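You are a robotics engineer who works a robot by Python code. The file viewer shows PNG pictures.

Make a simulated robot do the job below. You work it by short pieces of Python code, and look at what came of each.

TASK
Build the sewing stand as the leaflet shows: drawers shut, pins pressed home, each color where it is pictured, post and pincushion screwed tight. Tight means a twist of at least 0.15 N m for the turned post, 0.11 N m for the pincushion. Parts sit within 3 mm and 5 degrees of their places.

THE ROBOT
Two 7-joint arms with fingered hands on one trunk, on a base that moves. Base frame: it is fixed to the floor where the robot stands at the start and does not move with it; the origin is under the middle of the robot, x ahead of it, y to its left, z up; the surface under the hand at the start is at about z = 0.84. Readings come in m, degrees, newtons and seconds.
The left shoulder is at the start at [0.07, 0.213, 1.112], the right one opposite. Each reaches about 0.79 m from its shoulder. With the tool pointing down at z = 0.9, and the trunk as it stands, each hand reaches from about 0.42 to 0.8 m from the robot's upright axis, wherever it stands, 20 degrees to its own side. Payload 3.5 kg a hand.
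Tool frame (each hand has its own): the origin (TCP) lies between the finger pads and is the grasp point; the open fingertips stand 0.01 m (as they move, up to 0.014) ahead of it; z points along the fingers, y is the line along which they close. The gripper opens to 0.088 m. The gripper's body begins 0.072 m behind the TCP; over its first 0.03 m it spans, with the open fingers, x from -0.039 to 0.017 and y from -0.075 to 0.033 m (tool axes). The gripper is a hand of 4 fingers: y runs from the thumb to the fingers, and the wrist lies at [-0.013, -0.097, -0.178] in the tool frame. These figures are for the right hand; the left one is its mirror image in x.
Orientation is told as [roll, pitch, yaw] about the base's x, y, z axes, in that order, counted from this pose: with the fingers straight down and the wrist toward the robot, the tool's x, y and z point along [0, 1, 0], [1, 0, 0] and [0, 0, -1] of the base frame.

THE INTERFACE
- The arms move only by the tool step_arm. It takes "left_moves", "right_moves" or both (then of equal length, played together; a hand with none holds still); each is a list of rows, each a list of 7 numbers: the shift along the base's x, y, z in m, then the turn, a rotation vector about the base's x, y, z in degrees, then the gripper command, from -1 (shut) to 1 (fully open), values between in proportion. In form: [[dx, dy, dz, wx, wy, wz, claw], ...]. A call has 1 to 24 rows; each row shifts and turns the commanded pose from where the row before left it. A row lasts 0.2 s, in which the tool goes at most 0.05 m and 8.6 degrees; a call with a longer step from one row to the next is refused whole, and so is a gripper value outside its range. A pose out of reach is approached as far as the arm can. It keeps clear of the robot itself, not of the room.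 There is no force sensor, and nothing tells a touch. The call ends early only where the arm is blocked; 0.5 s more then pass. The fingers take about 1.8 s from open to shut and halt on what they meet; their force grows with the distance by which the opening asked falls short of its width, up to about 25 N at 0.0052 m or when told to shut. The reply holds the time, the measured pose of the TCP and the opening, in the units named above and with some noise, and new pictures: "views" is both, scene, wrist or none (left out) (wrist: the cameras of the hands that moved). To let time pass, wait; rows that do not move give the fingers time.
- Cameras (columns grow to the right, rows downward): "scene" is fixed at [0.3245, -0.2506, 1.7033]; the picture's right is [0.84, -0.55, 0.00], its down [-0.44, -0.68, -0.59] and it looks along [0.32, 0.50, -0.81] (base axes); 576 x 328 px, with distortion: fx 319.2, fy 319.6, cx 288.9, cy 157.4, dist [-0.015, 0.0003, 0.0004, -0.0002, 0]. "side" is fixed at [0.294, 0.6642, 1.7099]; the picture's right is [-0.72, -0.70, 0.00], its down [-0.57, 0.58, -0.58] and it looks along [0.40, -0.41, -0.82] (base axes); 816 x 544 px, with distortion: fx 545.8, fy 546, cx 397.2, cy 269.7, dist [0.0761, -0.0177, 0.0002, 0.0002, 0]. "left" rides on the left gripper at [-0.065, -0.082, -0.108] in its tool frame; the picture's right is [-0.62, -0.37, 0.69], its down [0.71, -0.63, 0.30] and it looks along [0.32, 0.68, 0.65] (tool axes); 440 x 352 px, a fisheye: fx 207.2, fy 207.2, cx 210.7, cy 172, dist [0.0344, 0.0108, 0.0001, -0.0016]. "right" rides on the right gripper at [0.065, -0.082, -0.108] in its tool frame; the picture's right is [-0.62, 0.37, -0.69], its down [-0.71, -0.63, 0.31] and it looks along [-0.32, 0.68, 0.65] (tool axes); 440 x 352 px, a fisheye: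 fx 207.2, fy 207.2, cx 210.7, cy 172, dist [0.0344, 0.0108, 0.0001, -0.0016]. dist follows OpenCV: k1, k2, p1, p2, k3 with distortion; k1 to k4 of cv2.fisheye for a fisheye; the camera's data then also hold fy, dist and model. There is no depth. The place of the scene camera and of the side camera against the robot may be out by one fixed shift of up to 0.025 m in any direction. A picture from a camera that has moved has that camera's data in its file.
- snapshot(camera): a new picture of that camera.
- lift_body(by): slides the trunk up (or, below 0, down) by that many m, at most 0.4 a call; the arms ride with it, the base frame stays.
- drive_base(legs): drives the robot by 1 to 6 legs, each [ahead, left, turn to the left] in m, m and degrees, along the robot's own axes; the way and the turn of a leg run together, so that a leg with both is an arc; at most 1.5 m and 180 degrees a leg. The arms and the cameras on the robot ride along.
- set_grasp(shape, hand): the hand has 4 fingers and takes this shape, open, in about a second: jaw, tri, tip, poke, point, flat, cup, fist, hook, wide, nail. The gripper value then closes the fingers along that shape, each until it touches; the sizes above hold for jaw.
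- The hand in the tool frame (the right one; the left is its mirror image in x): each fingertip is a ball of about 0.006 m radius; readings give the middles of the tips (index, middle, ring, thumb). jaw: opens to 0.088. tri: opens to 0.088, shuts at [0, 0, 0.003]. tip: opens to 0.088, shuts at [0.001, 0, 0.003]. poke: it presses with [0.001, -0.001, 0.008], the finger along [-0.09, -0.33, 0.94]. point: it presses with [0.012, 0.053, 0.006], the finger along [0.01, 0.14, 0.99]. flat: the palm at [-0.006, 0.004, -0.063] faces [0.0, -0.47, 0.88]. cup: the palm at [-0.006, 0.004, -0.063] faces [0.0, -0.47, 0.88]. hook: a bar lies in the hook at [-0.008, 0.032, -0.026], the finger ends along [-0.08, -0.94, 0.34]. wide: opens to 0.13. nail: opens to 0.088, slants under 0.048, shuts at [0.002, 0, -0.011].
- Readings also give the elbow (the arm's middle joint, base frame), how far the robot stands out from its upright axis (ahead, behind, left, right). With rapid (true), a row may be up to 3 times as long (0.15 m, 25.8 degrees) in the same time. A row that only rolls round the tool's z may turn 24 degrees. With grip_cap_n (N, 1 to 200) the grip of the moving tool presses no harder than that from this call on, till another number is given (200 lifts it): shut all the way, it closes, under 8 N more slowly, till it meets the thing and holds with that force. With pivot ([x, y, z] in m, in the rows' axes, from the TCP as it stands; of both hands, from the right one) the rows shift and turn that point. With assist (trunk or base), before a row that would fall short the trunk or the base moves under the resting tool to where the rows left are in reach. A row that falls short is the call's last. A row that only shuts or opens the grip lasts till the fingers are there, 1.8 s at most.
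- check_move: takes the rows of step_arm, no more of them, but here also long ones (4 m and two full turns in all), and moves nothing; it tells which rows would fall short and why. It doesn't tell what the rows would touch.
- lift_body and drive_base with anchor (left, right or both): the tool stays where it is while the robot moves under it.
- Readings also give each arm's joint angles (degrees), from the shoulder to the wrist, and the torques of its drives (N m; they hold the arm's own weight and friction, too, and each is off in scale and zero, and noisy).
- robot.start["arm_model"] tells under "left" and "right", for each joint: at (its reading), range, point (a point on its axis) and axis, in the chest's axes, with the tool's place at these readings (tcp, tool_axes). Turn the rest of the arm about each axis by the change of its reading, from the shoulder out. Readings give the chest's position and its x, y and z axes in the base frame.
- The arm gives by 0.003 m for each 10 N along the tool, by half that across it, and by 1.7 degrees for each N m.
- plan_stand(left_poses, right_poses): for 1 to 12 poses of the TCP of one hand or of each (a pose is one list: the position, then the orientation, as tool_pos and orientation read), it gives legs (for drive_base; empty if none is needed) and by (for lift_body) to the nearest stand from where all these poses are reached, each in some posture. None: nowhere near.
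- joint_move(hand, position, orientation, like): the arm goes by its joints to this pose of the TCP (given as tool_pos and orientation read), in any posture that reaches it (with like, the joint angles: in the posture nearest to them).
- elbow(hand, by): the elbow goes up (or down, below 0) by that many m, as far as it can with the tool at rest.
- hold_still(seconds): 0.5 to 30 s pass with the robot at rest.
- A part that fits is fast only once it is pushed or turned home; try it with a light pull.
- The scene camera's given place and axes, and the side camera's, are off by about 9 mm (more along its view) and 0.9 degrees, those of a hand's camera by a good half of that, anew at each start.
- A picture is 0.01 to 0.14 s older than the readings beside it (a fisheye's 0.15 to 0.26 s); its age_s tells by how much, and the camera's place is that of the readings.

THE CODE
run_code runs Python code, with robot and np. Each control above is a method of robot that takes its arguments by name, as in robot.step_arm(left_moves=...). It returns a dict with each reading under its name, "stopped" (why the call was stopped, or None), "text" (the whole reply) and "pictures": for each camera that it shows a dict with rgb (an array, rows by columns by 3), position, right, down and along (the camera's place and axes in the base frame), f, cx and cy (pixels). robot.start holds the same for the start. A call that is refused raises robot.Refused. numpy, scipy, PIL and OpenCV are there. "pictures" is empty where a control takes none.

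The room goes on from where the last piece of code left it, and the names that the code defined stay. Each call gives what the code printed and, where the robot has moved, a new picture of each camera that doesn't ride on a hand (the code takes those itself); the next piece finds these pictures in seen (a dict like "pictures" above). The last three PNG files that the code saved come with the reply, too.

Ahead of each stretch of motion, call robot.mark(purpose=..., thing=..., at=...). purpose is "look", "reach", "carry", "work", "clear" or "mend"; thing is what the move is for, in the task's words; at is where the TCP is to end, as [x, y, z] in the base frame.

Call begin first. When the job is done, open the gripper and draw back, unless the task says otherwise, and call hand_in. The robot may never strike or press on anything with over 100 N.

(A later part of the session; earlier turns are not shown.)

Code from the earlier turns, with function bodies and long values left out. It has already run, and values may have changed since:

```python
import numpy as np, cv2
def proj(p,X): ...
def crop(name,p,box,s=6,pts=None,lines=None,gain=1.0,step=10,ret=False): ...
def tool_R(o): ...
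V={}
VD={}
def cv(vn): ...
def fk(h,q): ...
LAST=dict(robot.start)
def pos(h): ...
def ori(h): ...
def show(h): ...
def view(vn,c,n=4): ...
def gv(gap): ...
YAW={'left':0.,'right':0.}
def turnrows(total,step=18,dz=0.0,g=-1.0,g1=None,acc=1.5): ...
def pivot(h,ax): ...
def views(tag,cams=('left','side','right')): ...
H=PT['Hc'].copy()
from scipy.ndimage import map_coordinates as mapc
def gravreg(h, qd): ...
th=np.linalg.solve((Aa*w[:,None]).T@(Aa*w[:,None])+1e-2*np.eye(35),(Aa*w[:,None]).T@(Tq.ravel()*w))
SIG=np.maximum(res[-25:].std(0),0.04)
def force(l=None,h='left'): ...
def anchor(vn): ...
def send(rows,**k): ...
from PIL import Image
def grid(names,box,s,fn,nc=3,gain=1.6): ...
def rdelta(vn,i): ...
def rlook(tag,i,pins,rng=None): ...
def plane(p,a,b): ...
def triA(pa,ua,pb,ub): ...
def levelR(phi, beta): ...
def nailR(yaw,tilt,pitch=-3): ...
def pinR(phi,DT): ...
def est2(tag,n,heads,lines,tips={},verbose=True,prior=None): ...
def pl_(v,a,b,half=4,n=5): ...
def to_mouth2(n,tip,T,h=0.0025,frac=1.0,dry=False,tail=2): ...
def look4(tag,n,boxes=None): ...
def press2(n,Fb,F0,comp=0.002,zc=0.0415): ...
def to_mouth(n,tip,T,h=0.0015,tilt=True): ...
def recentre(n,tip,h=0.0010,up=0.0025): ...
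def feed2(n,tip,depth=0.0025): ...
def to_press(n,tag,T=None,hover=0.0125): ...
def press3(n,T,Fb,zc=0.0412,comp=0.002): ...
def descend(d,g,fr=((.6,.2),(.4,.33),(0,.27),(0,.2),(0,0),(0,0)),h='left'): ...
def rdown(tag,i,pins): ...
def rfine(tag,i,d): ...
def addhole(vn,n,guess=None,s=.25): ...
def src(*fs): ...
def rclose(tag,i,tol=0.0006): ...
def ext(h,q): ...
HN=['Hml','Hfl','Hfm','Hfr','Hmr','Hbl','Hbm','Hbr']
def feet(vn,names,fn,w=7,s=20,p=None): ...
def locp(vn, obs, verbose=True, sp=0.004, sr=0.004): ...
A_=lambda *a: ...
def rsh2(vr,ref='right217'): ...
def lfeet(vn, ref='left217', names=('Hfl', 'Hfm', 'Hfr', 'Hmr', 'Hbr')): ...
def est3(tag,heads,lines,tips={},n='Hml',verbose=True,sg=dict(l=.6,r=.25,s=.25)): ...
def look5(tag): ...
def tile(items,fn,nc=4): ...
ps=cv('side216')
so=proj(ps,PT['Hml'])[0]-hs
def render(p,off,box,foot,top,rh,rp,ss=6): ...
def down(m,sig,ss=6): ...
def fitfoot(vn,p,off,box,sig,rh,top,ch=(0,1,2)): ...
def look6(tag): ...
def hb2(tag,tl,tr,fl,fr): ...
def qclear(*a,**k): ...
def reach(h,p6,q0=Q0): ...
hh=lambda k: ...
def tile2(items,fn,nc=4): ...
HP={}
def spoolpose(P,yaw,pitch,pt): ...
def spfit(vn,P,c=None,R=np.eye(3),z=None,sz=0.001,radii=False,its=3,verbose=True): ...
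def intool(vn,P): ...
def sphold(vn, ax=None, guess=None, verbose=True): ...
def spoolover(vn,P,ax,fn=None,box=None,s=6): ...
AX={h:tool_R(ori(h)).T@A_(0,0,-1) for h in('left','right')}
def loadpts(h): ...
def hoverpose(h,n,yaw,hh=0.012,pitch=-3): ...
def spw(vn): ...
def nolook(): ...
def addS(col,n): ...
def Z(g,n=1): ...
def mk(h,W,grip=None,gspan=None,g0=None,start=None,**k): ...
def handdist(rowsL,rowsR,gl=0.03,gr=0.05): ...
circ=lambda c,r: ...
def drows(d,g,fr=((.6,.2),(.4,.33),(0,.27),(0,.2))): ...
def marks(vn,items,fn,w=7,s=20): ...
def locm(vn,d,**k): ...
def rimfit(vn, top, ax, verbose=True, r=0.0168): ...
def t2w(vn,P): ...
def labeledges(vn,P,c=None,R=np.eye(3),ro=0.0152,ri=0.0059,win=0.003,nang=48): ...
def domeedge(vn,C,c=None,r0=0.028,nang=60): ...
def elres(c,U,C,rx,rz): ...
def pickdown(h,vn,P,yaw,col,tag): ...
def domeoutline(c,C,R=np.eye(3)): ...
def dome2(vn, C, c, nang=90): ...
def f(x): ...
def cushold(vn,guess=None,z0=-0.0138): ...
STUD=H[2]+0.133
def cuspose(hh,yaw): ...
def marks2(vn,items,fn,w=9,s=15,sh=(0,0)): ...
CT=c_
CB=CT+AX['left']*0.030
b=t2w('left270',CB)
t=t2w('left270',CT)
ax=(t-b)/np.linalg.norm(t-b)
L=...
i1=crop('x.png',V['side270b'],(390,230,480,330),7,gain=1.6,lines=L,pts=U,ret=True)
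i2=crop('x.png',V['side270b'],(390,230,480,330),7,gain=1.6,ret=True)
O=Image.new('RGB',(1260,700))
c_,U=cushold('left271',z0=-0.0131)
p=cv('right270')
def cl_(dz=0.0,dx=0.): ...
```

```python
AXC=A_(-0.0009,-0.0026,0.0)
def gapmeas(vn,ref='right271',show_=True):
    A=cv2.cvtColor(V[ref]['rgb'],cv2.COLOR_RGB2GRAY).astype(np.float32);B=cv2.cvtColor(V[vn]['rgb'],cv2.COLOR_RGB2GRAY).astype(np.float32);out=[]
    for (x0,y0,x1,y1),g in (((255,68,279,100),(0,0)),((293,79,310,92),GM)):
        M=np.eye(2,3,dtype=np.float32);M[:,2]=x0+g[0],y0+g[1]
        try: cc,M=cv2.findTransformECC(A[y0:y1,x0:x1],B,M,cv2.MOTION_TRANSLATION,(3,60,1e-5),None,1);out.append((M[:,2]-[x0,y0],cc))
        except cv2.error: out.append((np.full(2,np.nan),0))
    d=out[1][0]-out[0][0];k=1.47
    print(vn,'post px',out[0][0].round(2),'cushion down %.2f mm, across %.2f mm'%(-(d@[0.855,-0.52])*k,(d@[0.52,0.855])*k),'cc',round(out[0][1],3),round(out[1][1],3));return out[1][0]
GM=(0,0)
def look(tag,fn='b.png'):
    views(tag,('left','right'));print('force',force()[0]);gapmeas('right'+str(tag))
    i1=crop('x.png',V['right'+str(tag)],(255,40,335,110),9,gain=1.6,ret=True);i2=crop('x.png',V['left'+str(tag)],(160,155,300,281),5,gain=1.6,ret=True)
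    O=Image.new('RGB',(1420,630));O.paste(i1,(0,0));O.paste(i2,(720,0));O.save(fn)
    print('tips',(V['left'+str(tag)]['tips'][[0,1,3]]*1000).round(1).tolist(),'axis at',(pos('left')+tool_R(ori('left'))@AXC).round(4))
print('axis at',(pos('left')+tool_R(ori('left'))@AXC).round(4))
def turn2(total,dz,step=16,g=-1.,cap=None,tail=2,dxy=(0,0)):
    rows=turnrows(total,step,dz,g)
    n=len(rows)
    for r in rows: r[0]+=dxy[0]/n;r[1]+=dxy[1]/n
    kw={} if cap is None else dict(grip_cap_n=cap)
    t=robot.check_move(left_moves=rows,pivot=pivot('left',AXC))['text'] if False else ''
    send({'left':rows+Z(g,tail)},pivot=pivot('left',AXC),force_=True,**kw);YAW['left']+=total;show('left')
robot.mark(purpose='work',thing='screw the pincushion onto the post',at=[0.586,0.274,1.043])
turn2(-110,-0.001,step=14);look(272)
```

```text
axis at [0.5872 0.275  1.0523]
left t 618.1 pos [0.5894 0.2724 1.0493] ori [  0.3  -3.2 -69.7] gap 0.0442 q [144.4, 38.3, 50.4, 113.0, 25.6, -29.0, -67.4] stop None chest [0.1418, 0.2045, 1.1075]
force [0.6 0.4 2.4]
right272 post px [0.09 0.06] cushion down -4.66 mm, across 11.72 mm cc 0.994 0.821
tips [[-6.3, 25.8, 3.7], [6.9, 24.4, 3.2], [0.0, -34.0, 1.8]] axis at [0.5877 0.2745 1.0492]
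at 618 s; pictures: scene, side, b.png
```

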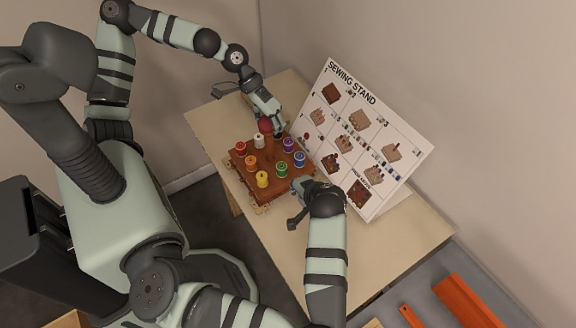

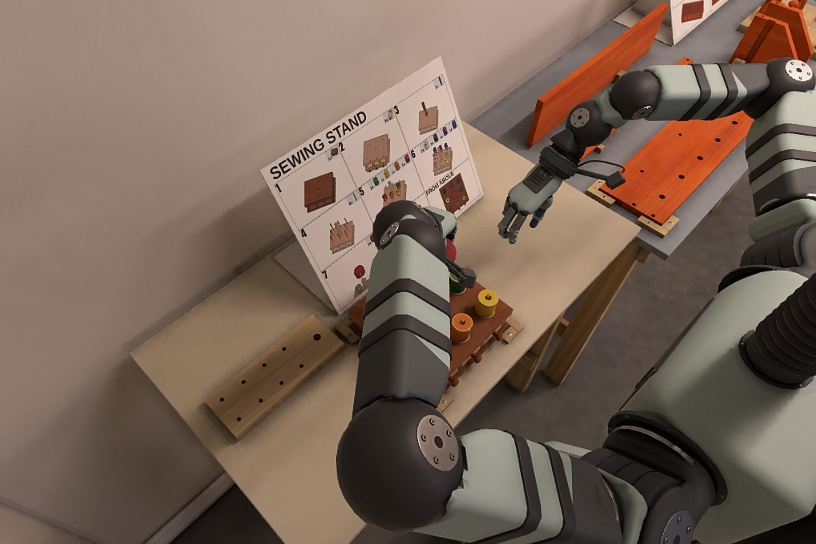

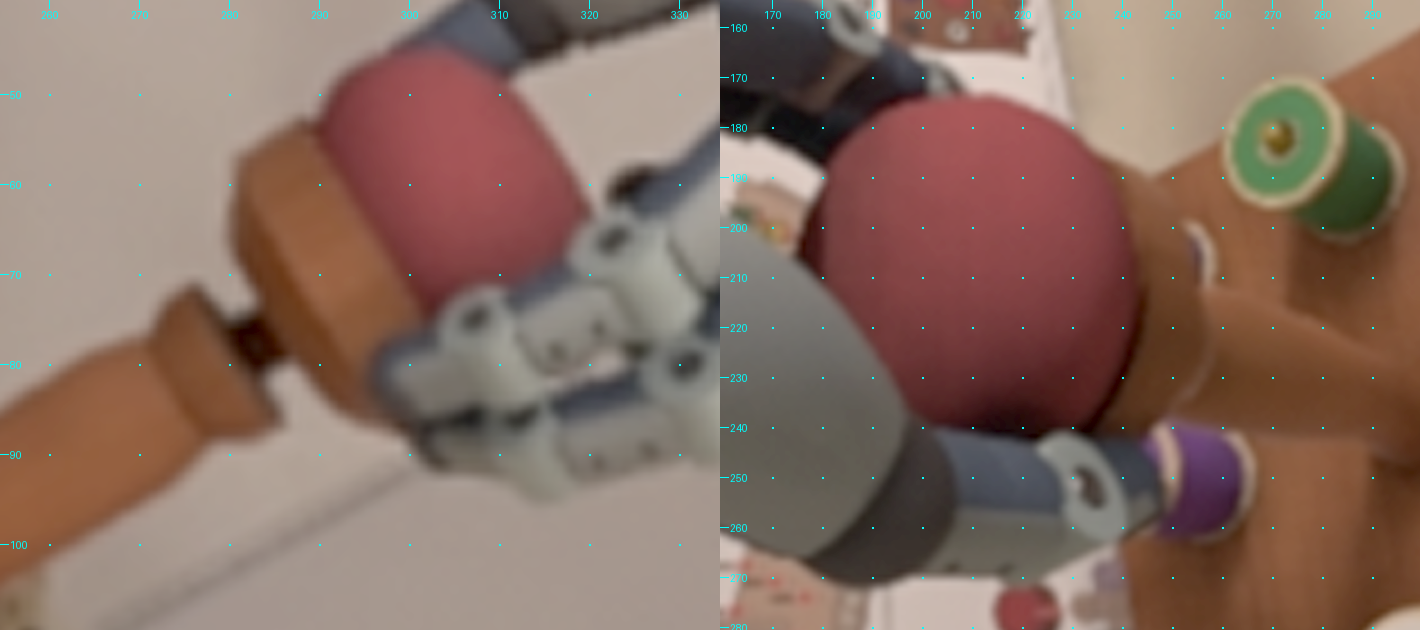

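```python
def gapmeas(vn,ref='right271'):
    A=cv2.cvtColor(V[ref]['rgb'],cv2.COLOR_RGB2GRAY).astype(np.float32);B=cv2.cvtColor(V[vn]['rgb'],cv2.COLOR_RGB2GRAY).astype(np.float32)
    x0,y0,x1,y1=250,70,277,104;M=np.eye(2,3,dtype=np.float32);M[:,2]=x0,y0
    cc,M=cv2.findTransformECC(A[y0:y1,x0:x1],B,M,cv2.MOTION_TRANSLATION,(3,60,1e-5),None,1);o=M[:,2]-[x0,y0]
    c0=A_(280.8,78.65)+o;e=A_(0.852,-0.523);n=A_(0.523,0.852);im=V[vn]['rgb'][...,2].astype(float);out=[]
    for side in(-1,1):
        w=[]
        for l in (6.0,6.5,7.0,7.5):
            s=np.arange(-3,16 if vn=='right270' else 11,0.1);P=c0+side*l*n+np.outer(s,e);v=mapc(im,[P[:,1],P[:,0]],order=1)
            q=c0+side*15*n-4*e;bg=mapc(im,[[q[1]],[q[0]]],order=1)[0];lo=np.median(np.r_[v[:5],v[-15:]])
            lin=lambda x:(x/255.)**2.2
            w.append(np.clip((v-lo)/(bg-lo),-0.05,1.2).sum()*0.1)
        out.append(np.mean(w)*1.47)
    print(vn,'post px',o.round(2),'gap mm',np.round(out,2),'mean %.2f'%np.mean(out));return np.mean(out)
for k in(270,271,272): gapmeas('right%d'%k)
ims=[crop('x.png',V['right%d'%k],(265,52,305,92),11,gain=1.5,ret=True) for k in(270,271,272)]
O=Image.new('RGB',(1320,440))
for i,im in enumerate(ims):O.paste(im,(440*i,0))
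O.save('a.png')
```

```text
right270 post px [-0.36 -0.74] gap mm [17.   16.54] mean 16.77
right271 post px [0. 0.] gap mm [7.84 7.36] mean 7.60
right272 post px [0.08 0.04] gap mm [5.61 5.69] mean 5.65
at 618 s; pictures: a.png
```

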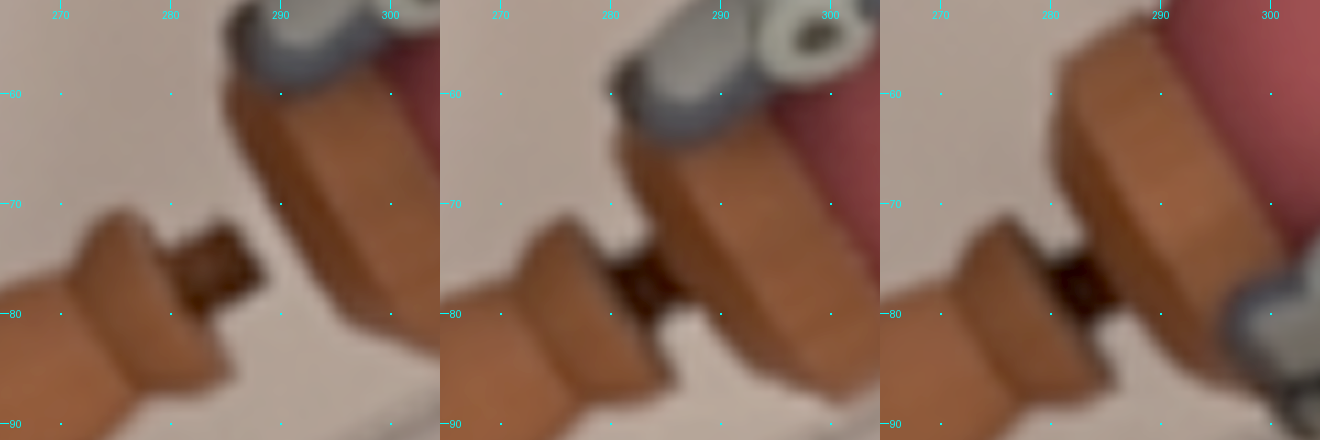

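```python
print(robot.check_move(left_moves=turnrows(-115,14,-0.001),pivot=pivot('left',AXC))['text'][:100])
turn2(-115,-0.001,step=14);look(273)
```

```text
every row is in reach
left fingertips at the last pose, as now bent (base frame): [[0.559, 0.283, 1.
left t 620.6 pos [0.5851 0.275  1.0469] ori [ -0.1  -3.1 175. ] gap 0.0442 q [134.2, -1.6, 27.5, 69.0, -14.0, -106.9, -142.7] stop None chest [0.1419, 0.2029, 1.1063]
force [-0.4 -0.9  3.4]
right273 post px [-0.04  0.11] gap mm [4.74 4.77] mean 4.75
tips [[-8.4, 26.5, 3.0], [6.5, 25.7, 3.5], [2.8, -32.4, 1.1]] axis at [0.5878 0.2757 1.0468]
at 621 s; pictures: scene, side, b.png
```

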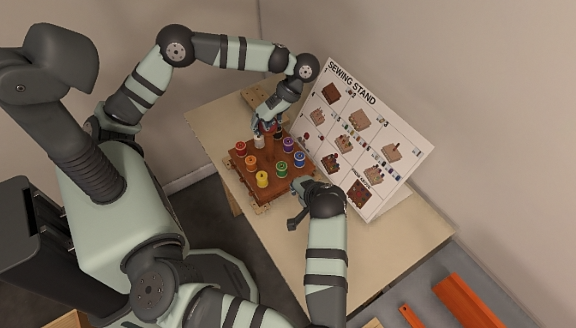

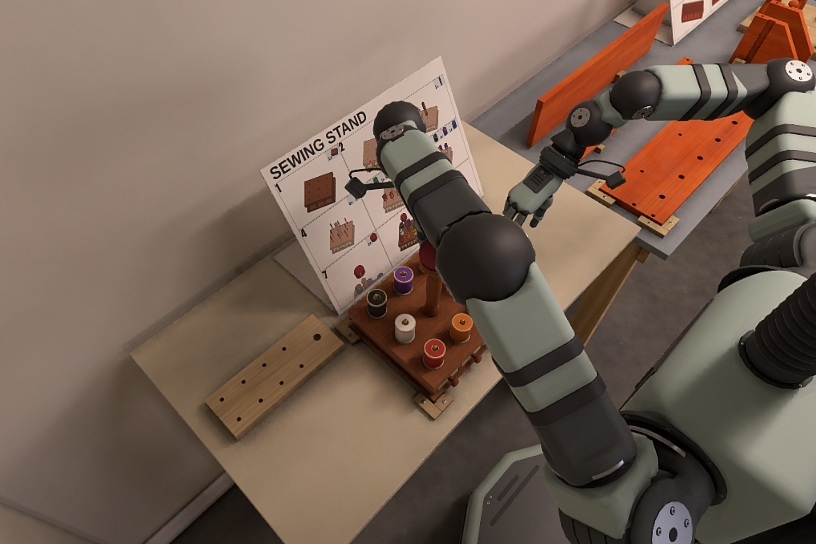

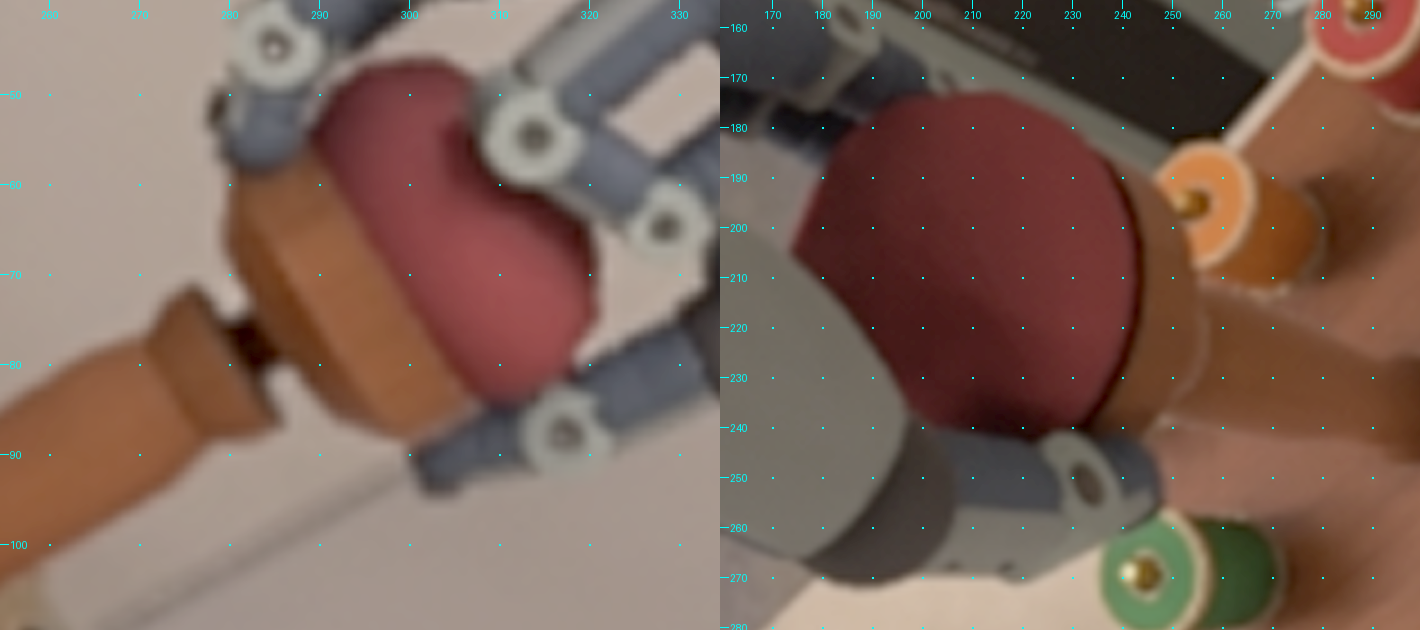

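```python
def rewind(y0,dz0,gopen=0.066,gnear=0.056,cap=8,dxy=(0,0)):
    back=y0-YAW['left'];go_=gv(gopen)
    rows=turnrows(back,20,0,go_);n=len(rows)
    for r in rows: r[0]+=dxy[0]/n;r[1]+=dxy[1]/n
    rows[0][2]+=dz0/2;rows[1][2]+=dz0/2
    rows[-1][6]=gv(gnear)
    rows=Z(go_,1)+rows+Z(-1.,3)
    t=robot.check_move(left_moves=rows,pivot=pivot('left',AXC))['text'];assert 'every row is in reach' in t,t
    send({'left':rows},pivot=pivot('left',AXC),force_=True,grip_cap_n=cap);YAW['left']=y0;show('left')
print(YAW['left'])
rewind(40,0.003);look(274)
```

```text
-185
left t 626.7 pos [0.5894 0.2766 1.0515] ori [ 0.1 -3.1 40.2] gap 0.0447 q [154.6, -3.7, 55.1, 109.4, 71.4, -25.8, 43.7] stop None chest [0.1422, 0.2034, 1.1084]
force [-0.3  0.3  0.2]
right274 post px [-0.28 -0.14] gap mm [6.06 5.17] mean 5.61
tips [[-6.9, 24.4, 2.8], [6.8, 24.9, 4.3], [-0.1, -33.7, 2.7]] axis at [0.588  0.2742 1.0514]
at 627 s; pictures: scene, side, b.png
```

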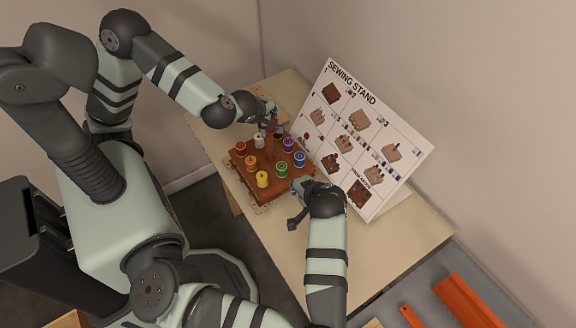

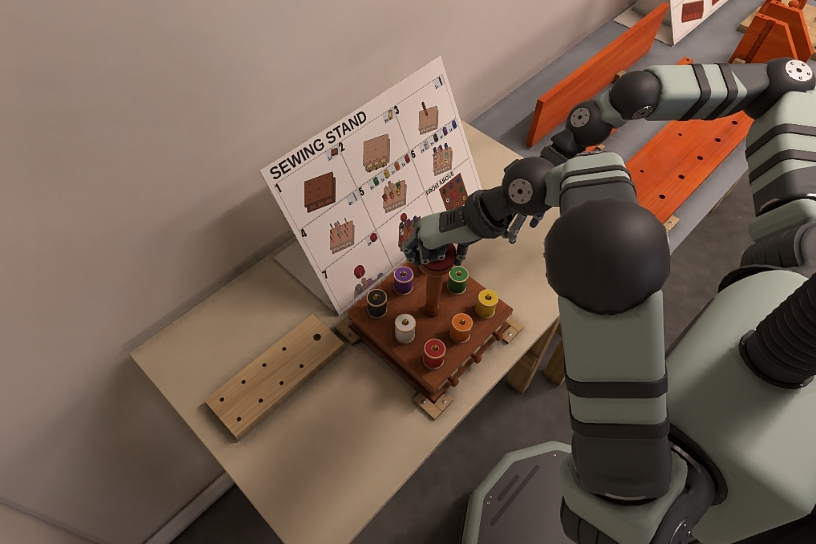

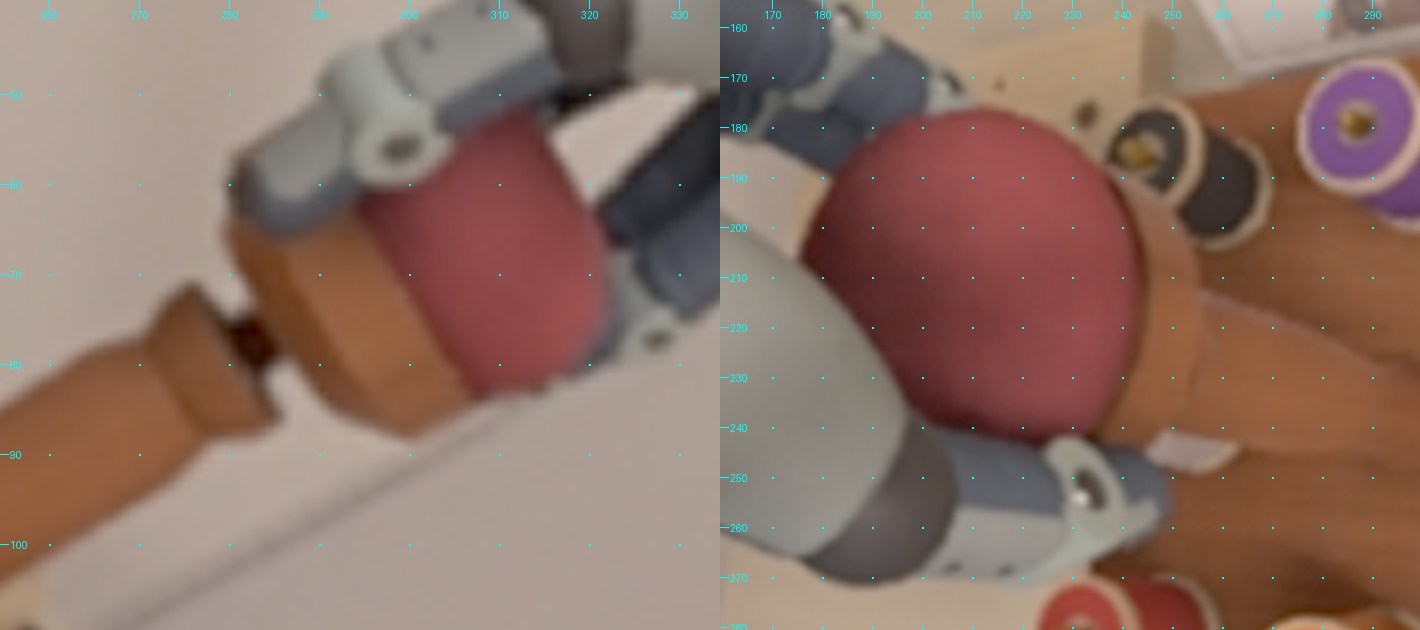

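```python
view('right274b','right',n=12)
ims=[]
for vn in ('right271','right272','right273','right274b'):
    p=dict(V[vn]);g=p['rgb'].astype(float);p['rgb']=np.clip((g-[60,30,10])*3.2,0,255).astype(np.uint8)
    ims.append(crop('x.png',p,(272,52,312,92),15,ret=True))
O=Image.new('RGB',(1200,1200))
for i,im in enumerate(ims):O.paste(im,(600*(i%2),600*(i//2)))
O.save('a.png');gapmeas('right274b')
```

```text
right274b post px [-0.26 -0.14] gap mm [5.97 5.16] mean 5.56
at 627 s; pictures: a.png
```

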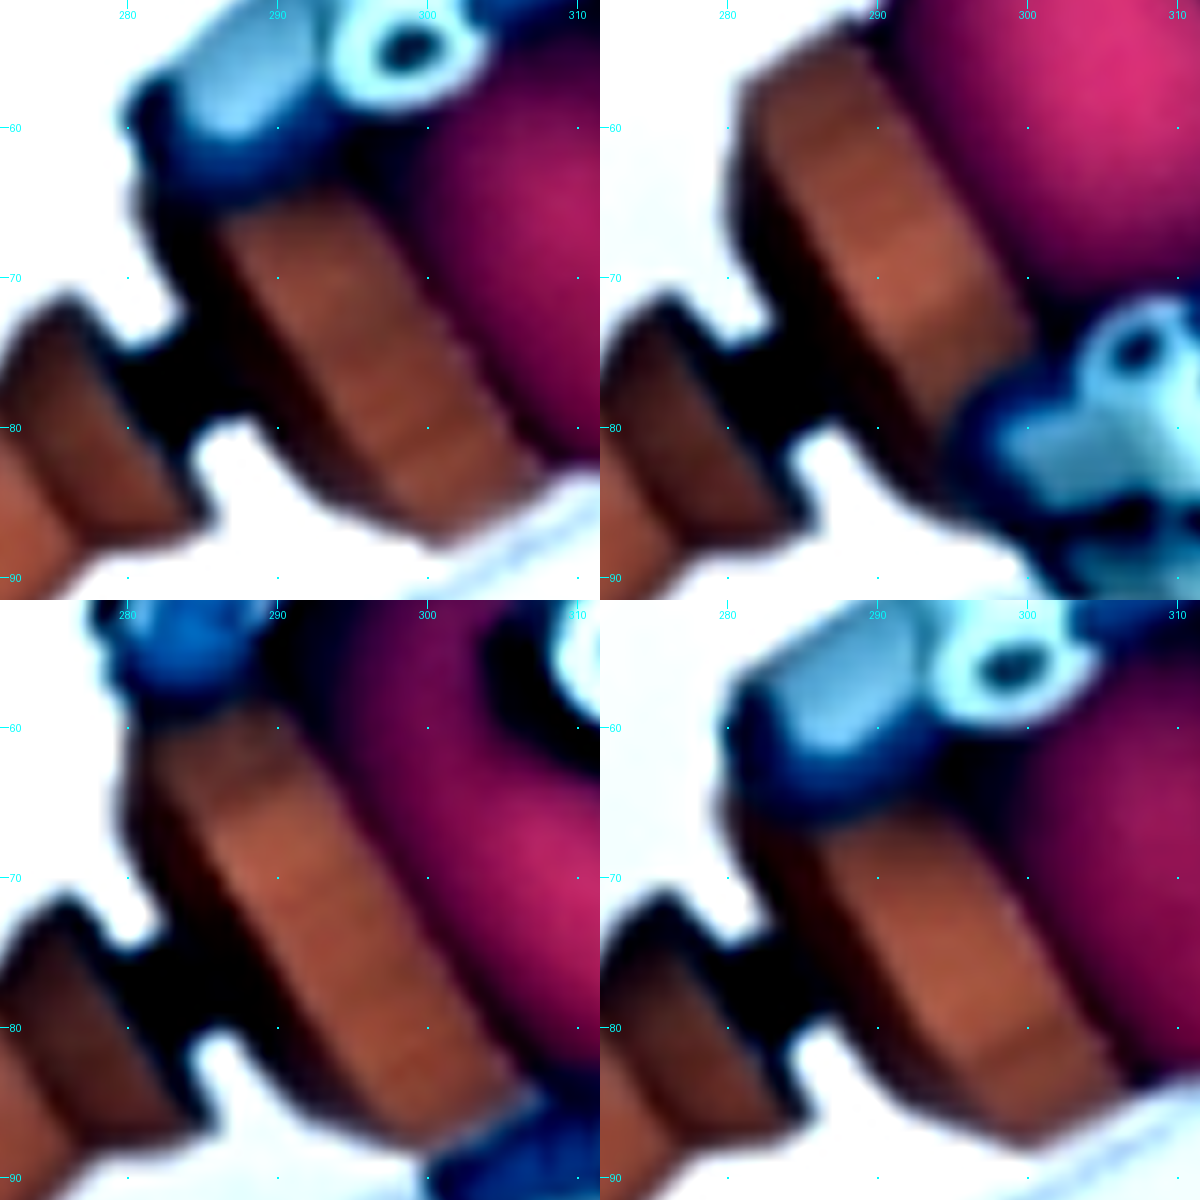

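```python
print(robot.check_move(left_moves=turnrows(-225,16,-0.0022),pivot=pivot('left',AXC))['text'][:30])
turn2(-225,-0.0022,step=16);look(275)
print((V['left275']['tips']*1000).round(1))
def grain(vns,fn):
    ims=[]
    for vn in vns:
        p=dict(V[vn]);g=p['rgb'].astype(float);p['rgb']=np.clip((g-[60,30,10])*3.2,0,255).astype(np.uint8);ims.append(crop('x.png',p,(270,52,312,94),11,ret=True))
    O=Image.new('RGB',(462*len(ims),462))
    for i,im in enumerate(ims):O.paste(im,(462*i,0))
    O.save(fn)
```

```text
every row is in reach
left fin
left t 630.5 pos [0.5841 0.2741 1.0495] ori [  0.2  -3.2 175.1] gap 0.0433 q [133.6, -1.1, 28.0, 68.7, -15.9, -107.1, -140.5] stop None chest [0.1421, 0.2037, 1.1085]
force [-1.8 -0.   3.4]
right275 post px [-0.06  0.37] gap mm [3.57 3.31] mean 3.44
tips [[-7.6, 26.4, 2.6], [7.0, 26.5, 4.3], [0.2, -31.8, 1.6]] axis at [0.5868 0.2748 1.0494]
[[ -7.6  26.4   2.6]
 [  7.   26.5   4.3]
 [ 22.3  -2.5 -54.6]
 [  0.2 -31.8   1.6]]
at 631 s; pictures: scene, side, b.png
```

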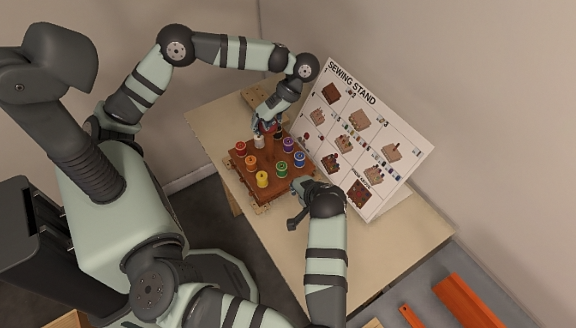

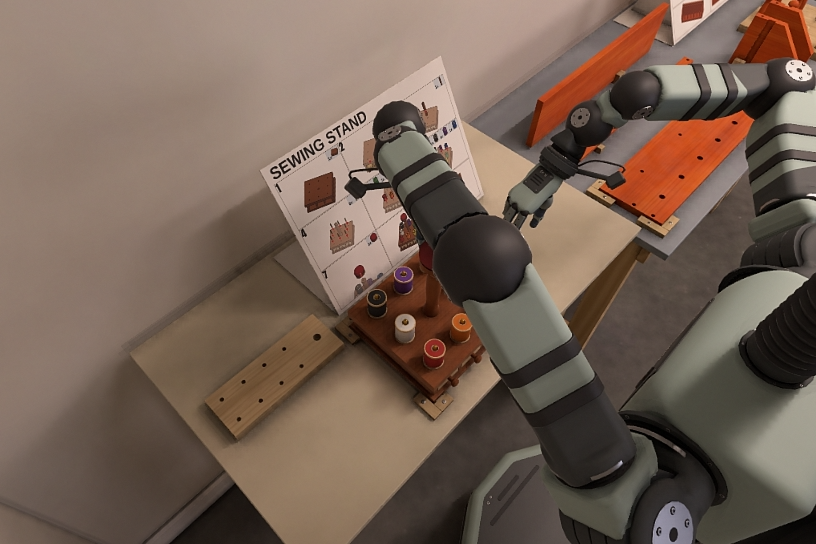

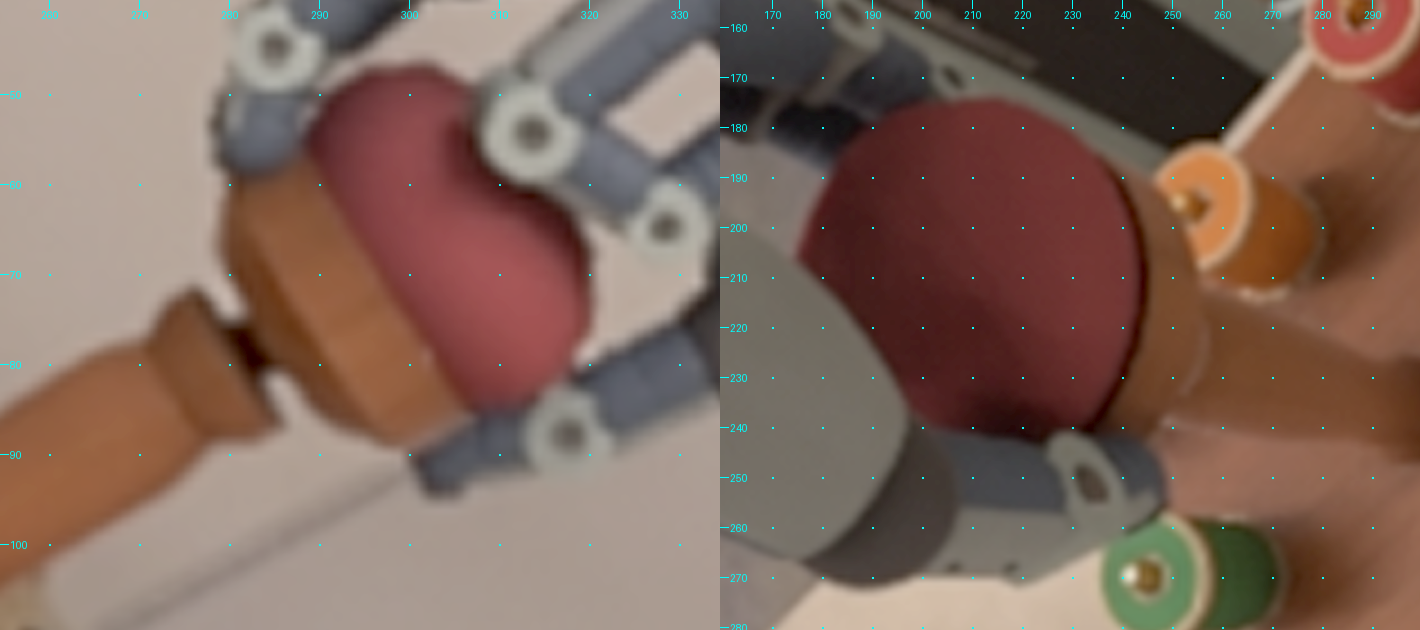

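```python
def rewind(y0,dz0,gopen=0.064,gnear=0.057,cap=8,lift=0.008,dxy=(0,0)):
    back=y0-YAW['left'];go_=gv(gopen)
    rows=turnrows(back-4,20,0,go_);n=len(rows)
    for r in rows: r[0]+=dxy[0]/n;r[1]+=dxy[1]/n
    rows=Z(go_,1)+[[0,0,lift,0,0,2,go_]]+rows+[[0,0,dz0-lift,0,0,2,gv(gnear)]]+Z(gv(gnear),1)+Z(-1.,3)
    t=robot.check_move(left_moves=rows,pivot=pivot('left',AXC))['text'];assert 'every row is in reach' in t,t
    send({'left':rows},pivot=pivot('left',AXC),force_=True,grip_cap_n=cap);YAW['left']=y0;show('left')
rewind(40,0.0005);look(276);grain(['right274b','right275','right276'],'a.png')
```

```text
left t 636.8 pos [0.5892 0.2772 1.0475] ori [ 0.1 -3.  40. ] gap 0.0435 q [154.4, -3.7, 55.2, 110.0, 71.3, -25.3, 44.2] stop None chest [0.142, 0.2036, 1.1084]
force [-0.1  1.2  0.1]
right276 post px [-0.02 -0.02] gap mm [3.84 2.8 ] mean 3.32
tips [[-6.6, 26.1, 2.7], [7.9, 25.0, 3.2], [1.1, -33.3, 2.0]] axis at [0.5878 0.2748 1.0474]
at 637 s; pictures: scene, side, b.png, a.png
```

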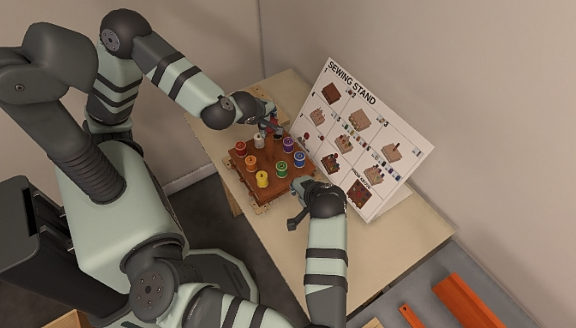

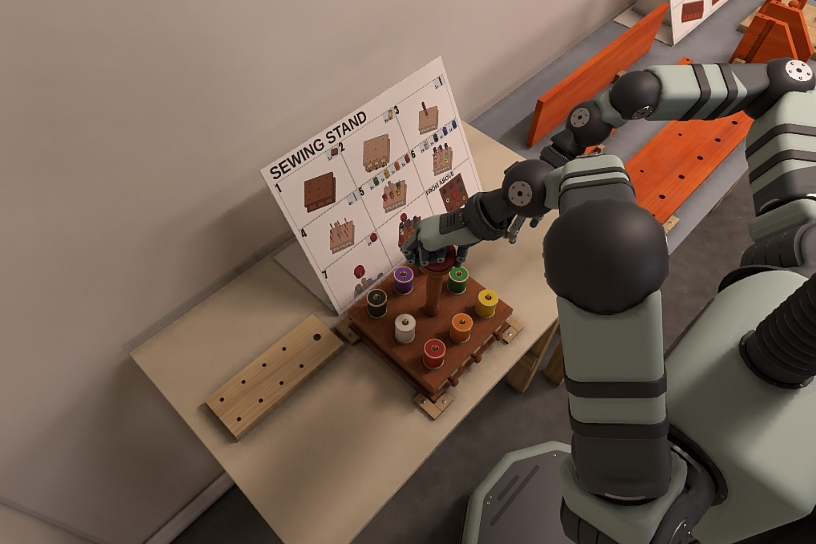

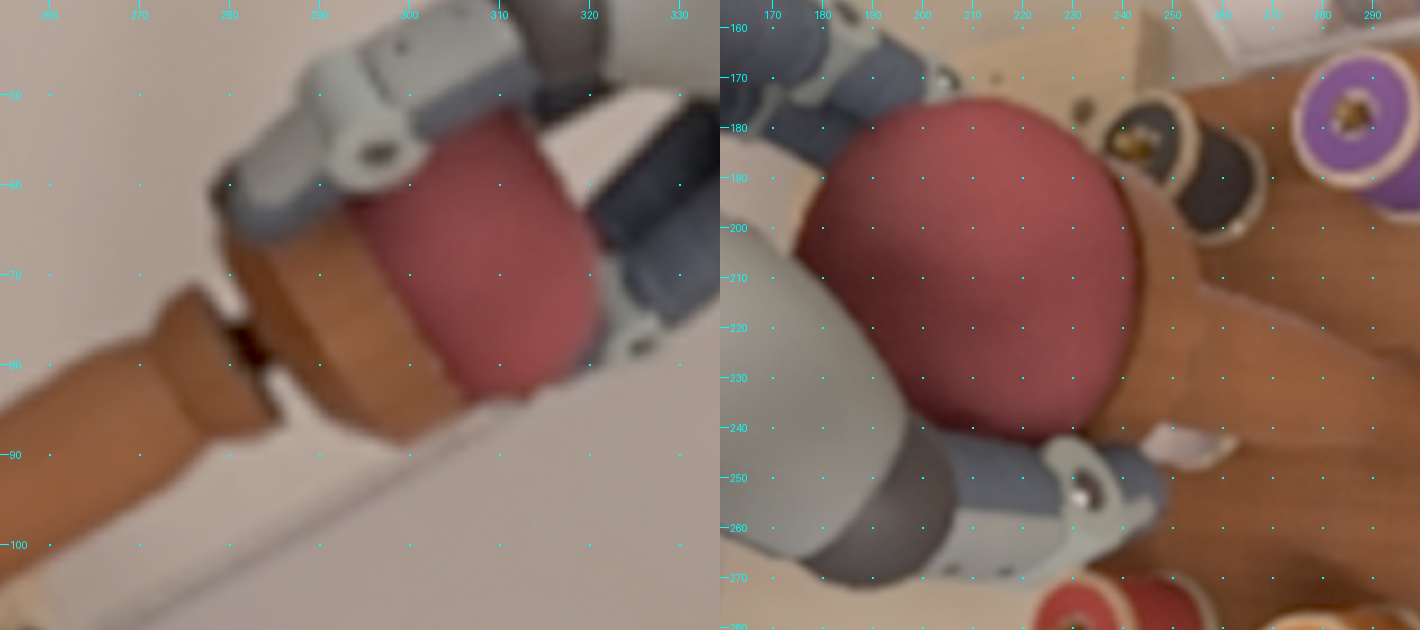

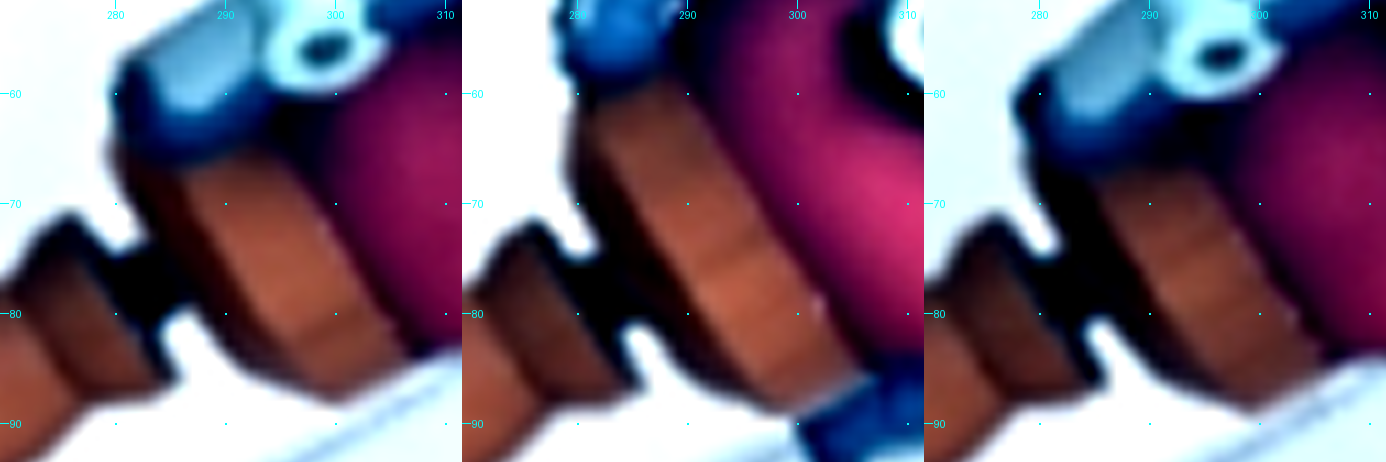

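```python
def wrench(l=None,h='left'):
    l=LAST if l is None else l;q=np.array(l[h+'_joint angles']);r=np.array(l[h+'_joint torques'])-np.c_[gravreg(h,q),np.eye(7)]@th
    x,R,ps_,axs=fk(h,np.radians(q));J=np.c_[np.cross(axs,x-ps_),axs[:,2]]
    s=np.linalg.lstsq(J/SIG[:,None],-r/SIG,rcond=None)[0];sd=np.sqrt(np.diag(np.linalg.inv((J/SIG[:,None]).T@(J/SIG[:,None]))))
    return s.round(2),sd.round(2),r.round(2)
print(SIG)
for k in (271,272,273,274,275,276): print(k,*wrench(V['left%d'%k]['state']))
print(robot.check_move(left_moves=turnrows(-225,16,-0.0024),pivot=pivot('left',AXC))['text'][:22])
turn2(-225,-0.0024,step=16);look(277);print(*wrench())
```

```text
[0.3281 0.3077 0.1501 0.219  0.0877 0.1026 0.04  ]
271 [-1.82 -0.65  2.96  0.04] [0.53 0.29 0.58 0.05] [-1.   -0.37 -0.59  0.2  -0.15  0.04 -0.02]
272 [ 0.59  0.44  2.44 -0.02] [0.47 0.59 0.58 0.05] [-1.22 -0.73 -0.48  0.58  0.29 -0.24  0.02]
273 [-0.33 -0.79  3.4  -0.02] [0.56 0.42 0.57 0.05] [-1.06 -0.9  -0.7   0.4   0.09  0.22  0.01]
274 [-0.28  0.36  0.23 -0.03] [0.53 0.29 0.59 0.05] [-0.09 -0.13  0.1   0.   -0.06  0.06  0.04]
275 [-2.   -0.3   3.39  0.08] [0.57 0.41 0.57 0.05] [-1.39 -0.45 -0.56 -0.12 -0.02  0.4  -0.09]
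276 [-0.07  1.27  0.12 -0.01] [0.54 0.29 0.59 0.05] [ 0.3  -0.05  0.38 -0.04 -0.34  0.04  0.04]
every row is in reach

left t 640.8 pos [0.5845 0.2734 1.0459] ori [  0.3  -3.5 175.2] gap 0.0431 q [133.8, -1.5, 27.5, 69.1, -13.9, -106.6, -142.7] stop None chest [0.1424, 0.2033, 1.1085]
force [-1.5 -1.   2.8]
right277 post px [-0.08  0.18] gap mm [1.54 1.12] mean 1.33
tips [[-7.8, 25.7, 2.8], [7.2, 25.1, 3.7], [1.3, -31.6, 2.5]] axis at [0.5872 0.2741 1.0457]
[-1.46 -0.97  2.84 -0.01] [0.56 0.42 0.57 0.05] [-1.1   0.   -0.69  0.03  0.14  0.28 -0.01]
at 641 s; pictures: scene, side, b.png
```

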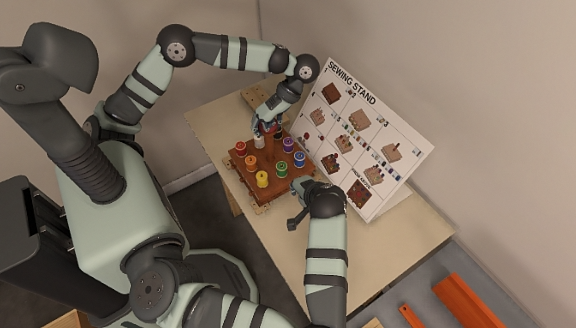

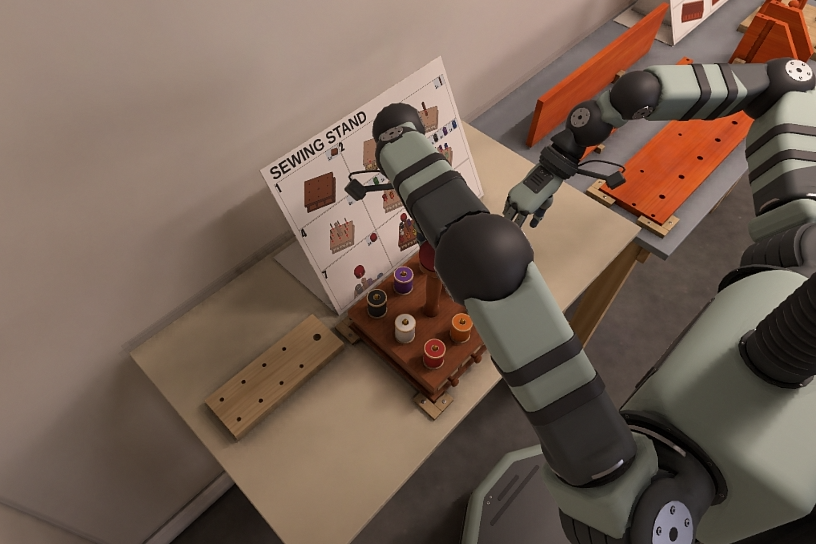

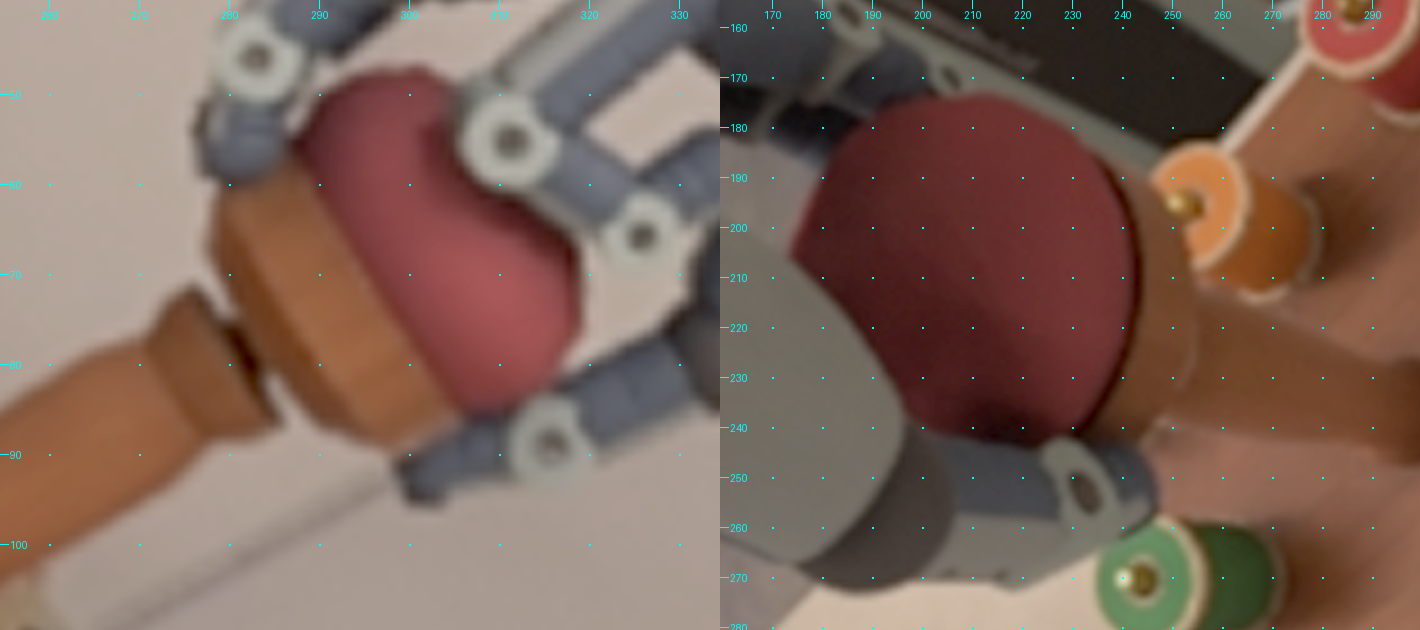

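```python
def avgw(n=10):
    W=[]
    for i in range(n):
        r=robot.snapshot(camera='right');W.append(wrench(r)[0] if 'left_joint torques' in r else [np.nan]*4)
    W=np.array(W);print('wrench',W.mean(0).round(3),'+-',(W.std(0)/np.sqrt(n)).round(3));return W.mean(0)
avgw()
rewind(40,0.001,cap=5)
print(robot.check_move(left_moves=turnrows(-225,16,-0.0024),pivot=pivot('left',AXC))['text'][:22])
assert LAST['stopped'] is None and 0.040<LAST['left_opening']<0.050 if 'left_opening' in LAST else True
turn2(-225,-0.0024,step=16);look(278);avgw();grain(['right276','right277','right278'],'a.png')
```

```text
wrench [nan nan nan nan] +- [nan nan nan nan]
left t 647.3 pos [0.5874 0.2783 1.0458] ori [ 0.3 -3.  40.2] gap 0.0454 q [153.2, -3.2, 56.2, 109.8, 73.0, -24.8, 43.9] stop None chest [0.1421, 0.2034, 1.1079]
every row is in reach

left t 651.2 pos [0.5853 0.2732 1.0445] ori [  0.2  -3.3 175. ] gap 0.0454 q [133.7, -1.8, 27.2, 69.2, -14.0, -106.3, -143.0] stop None chest [0.1424, 0.2034, 1.1089]
force [-1.2  0.   1.6]
right278 post px [-0.08  0.07] gap mm [-0.6 -0.6] mean -0.60
tips [[-7.2, 27.4, 3.8], [7.6, 26.6, 2.6], [0.6, -32.0, 2.8]] axis at [0.588  0.2739 1.0443]
wrench [nan nan nan nan] +- [nan nan nan nan]
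at 651 s; pictures: scene, side, b.png, a.png
```

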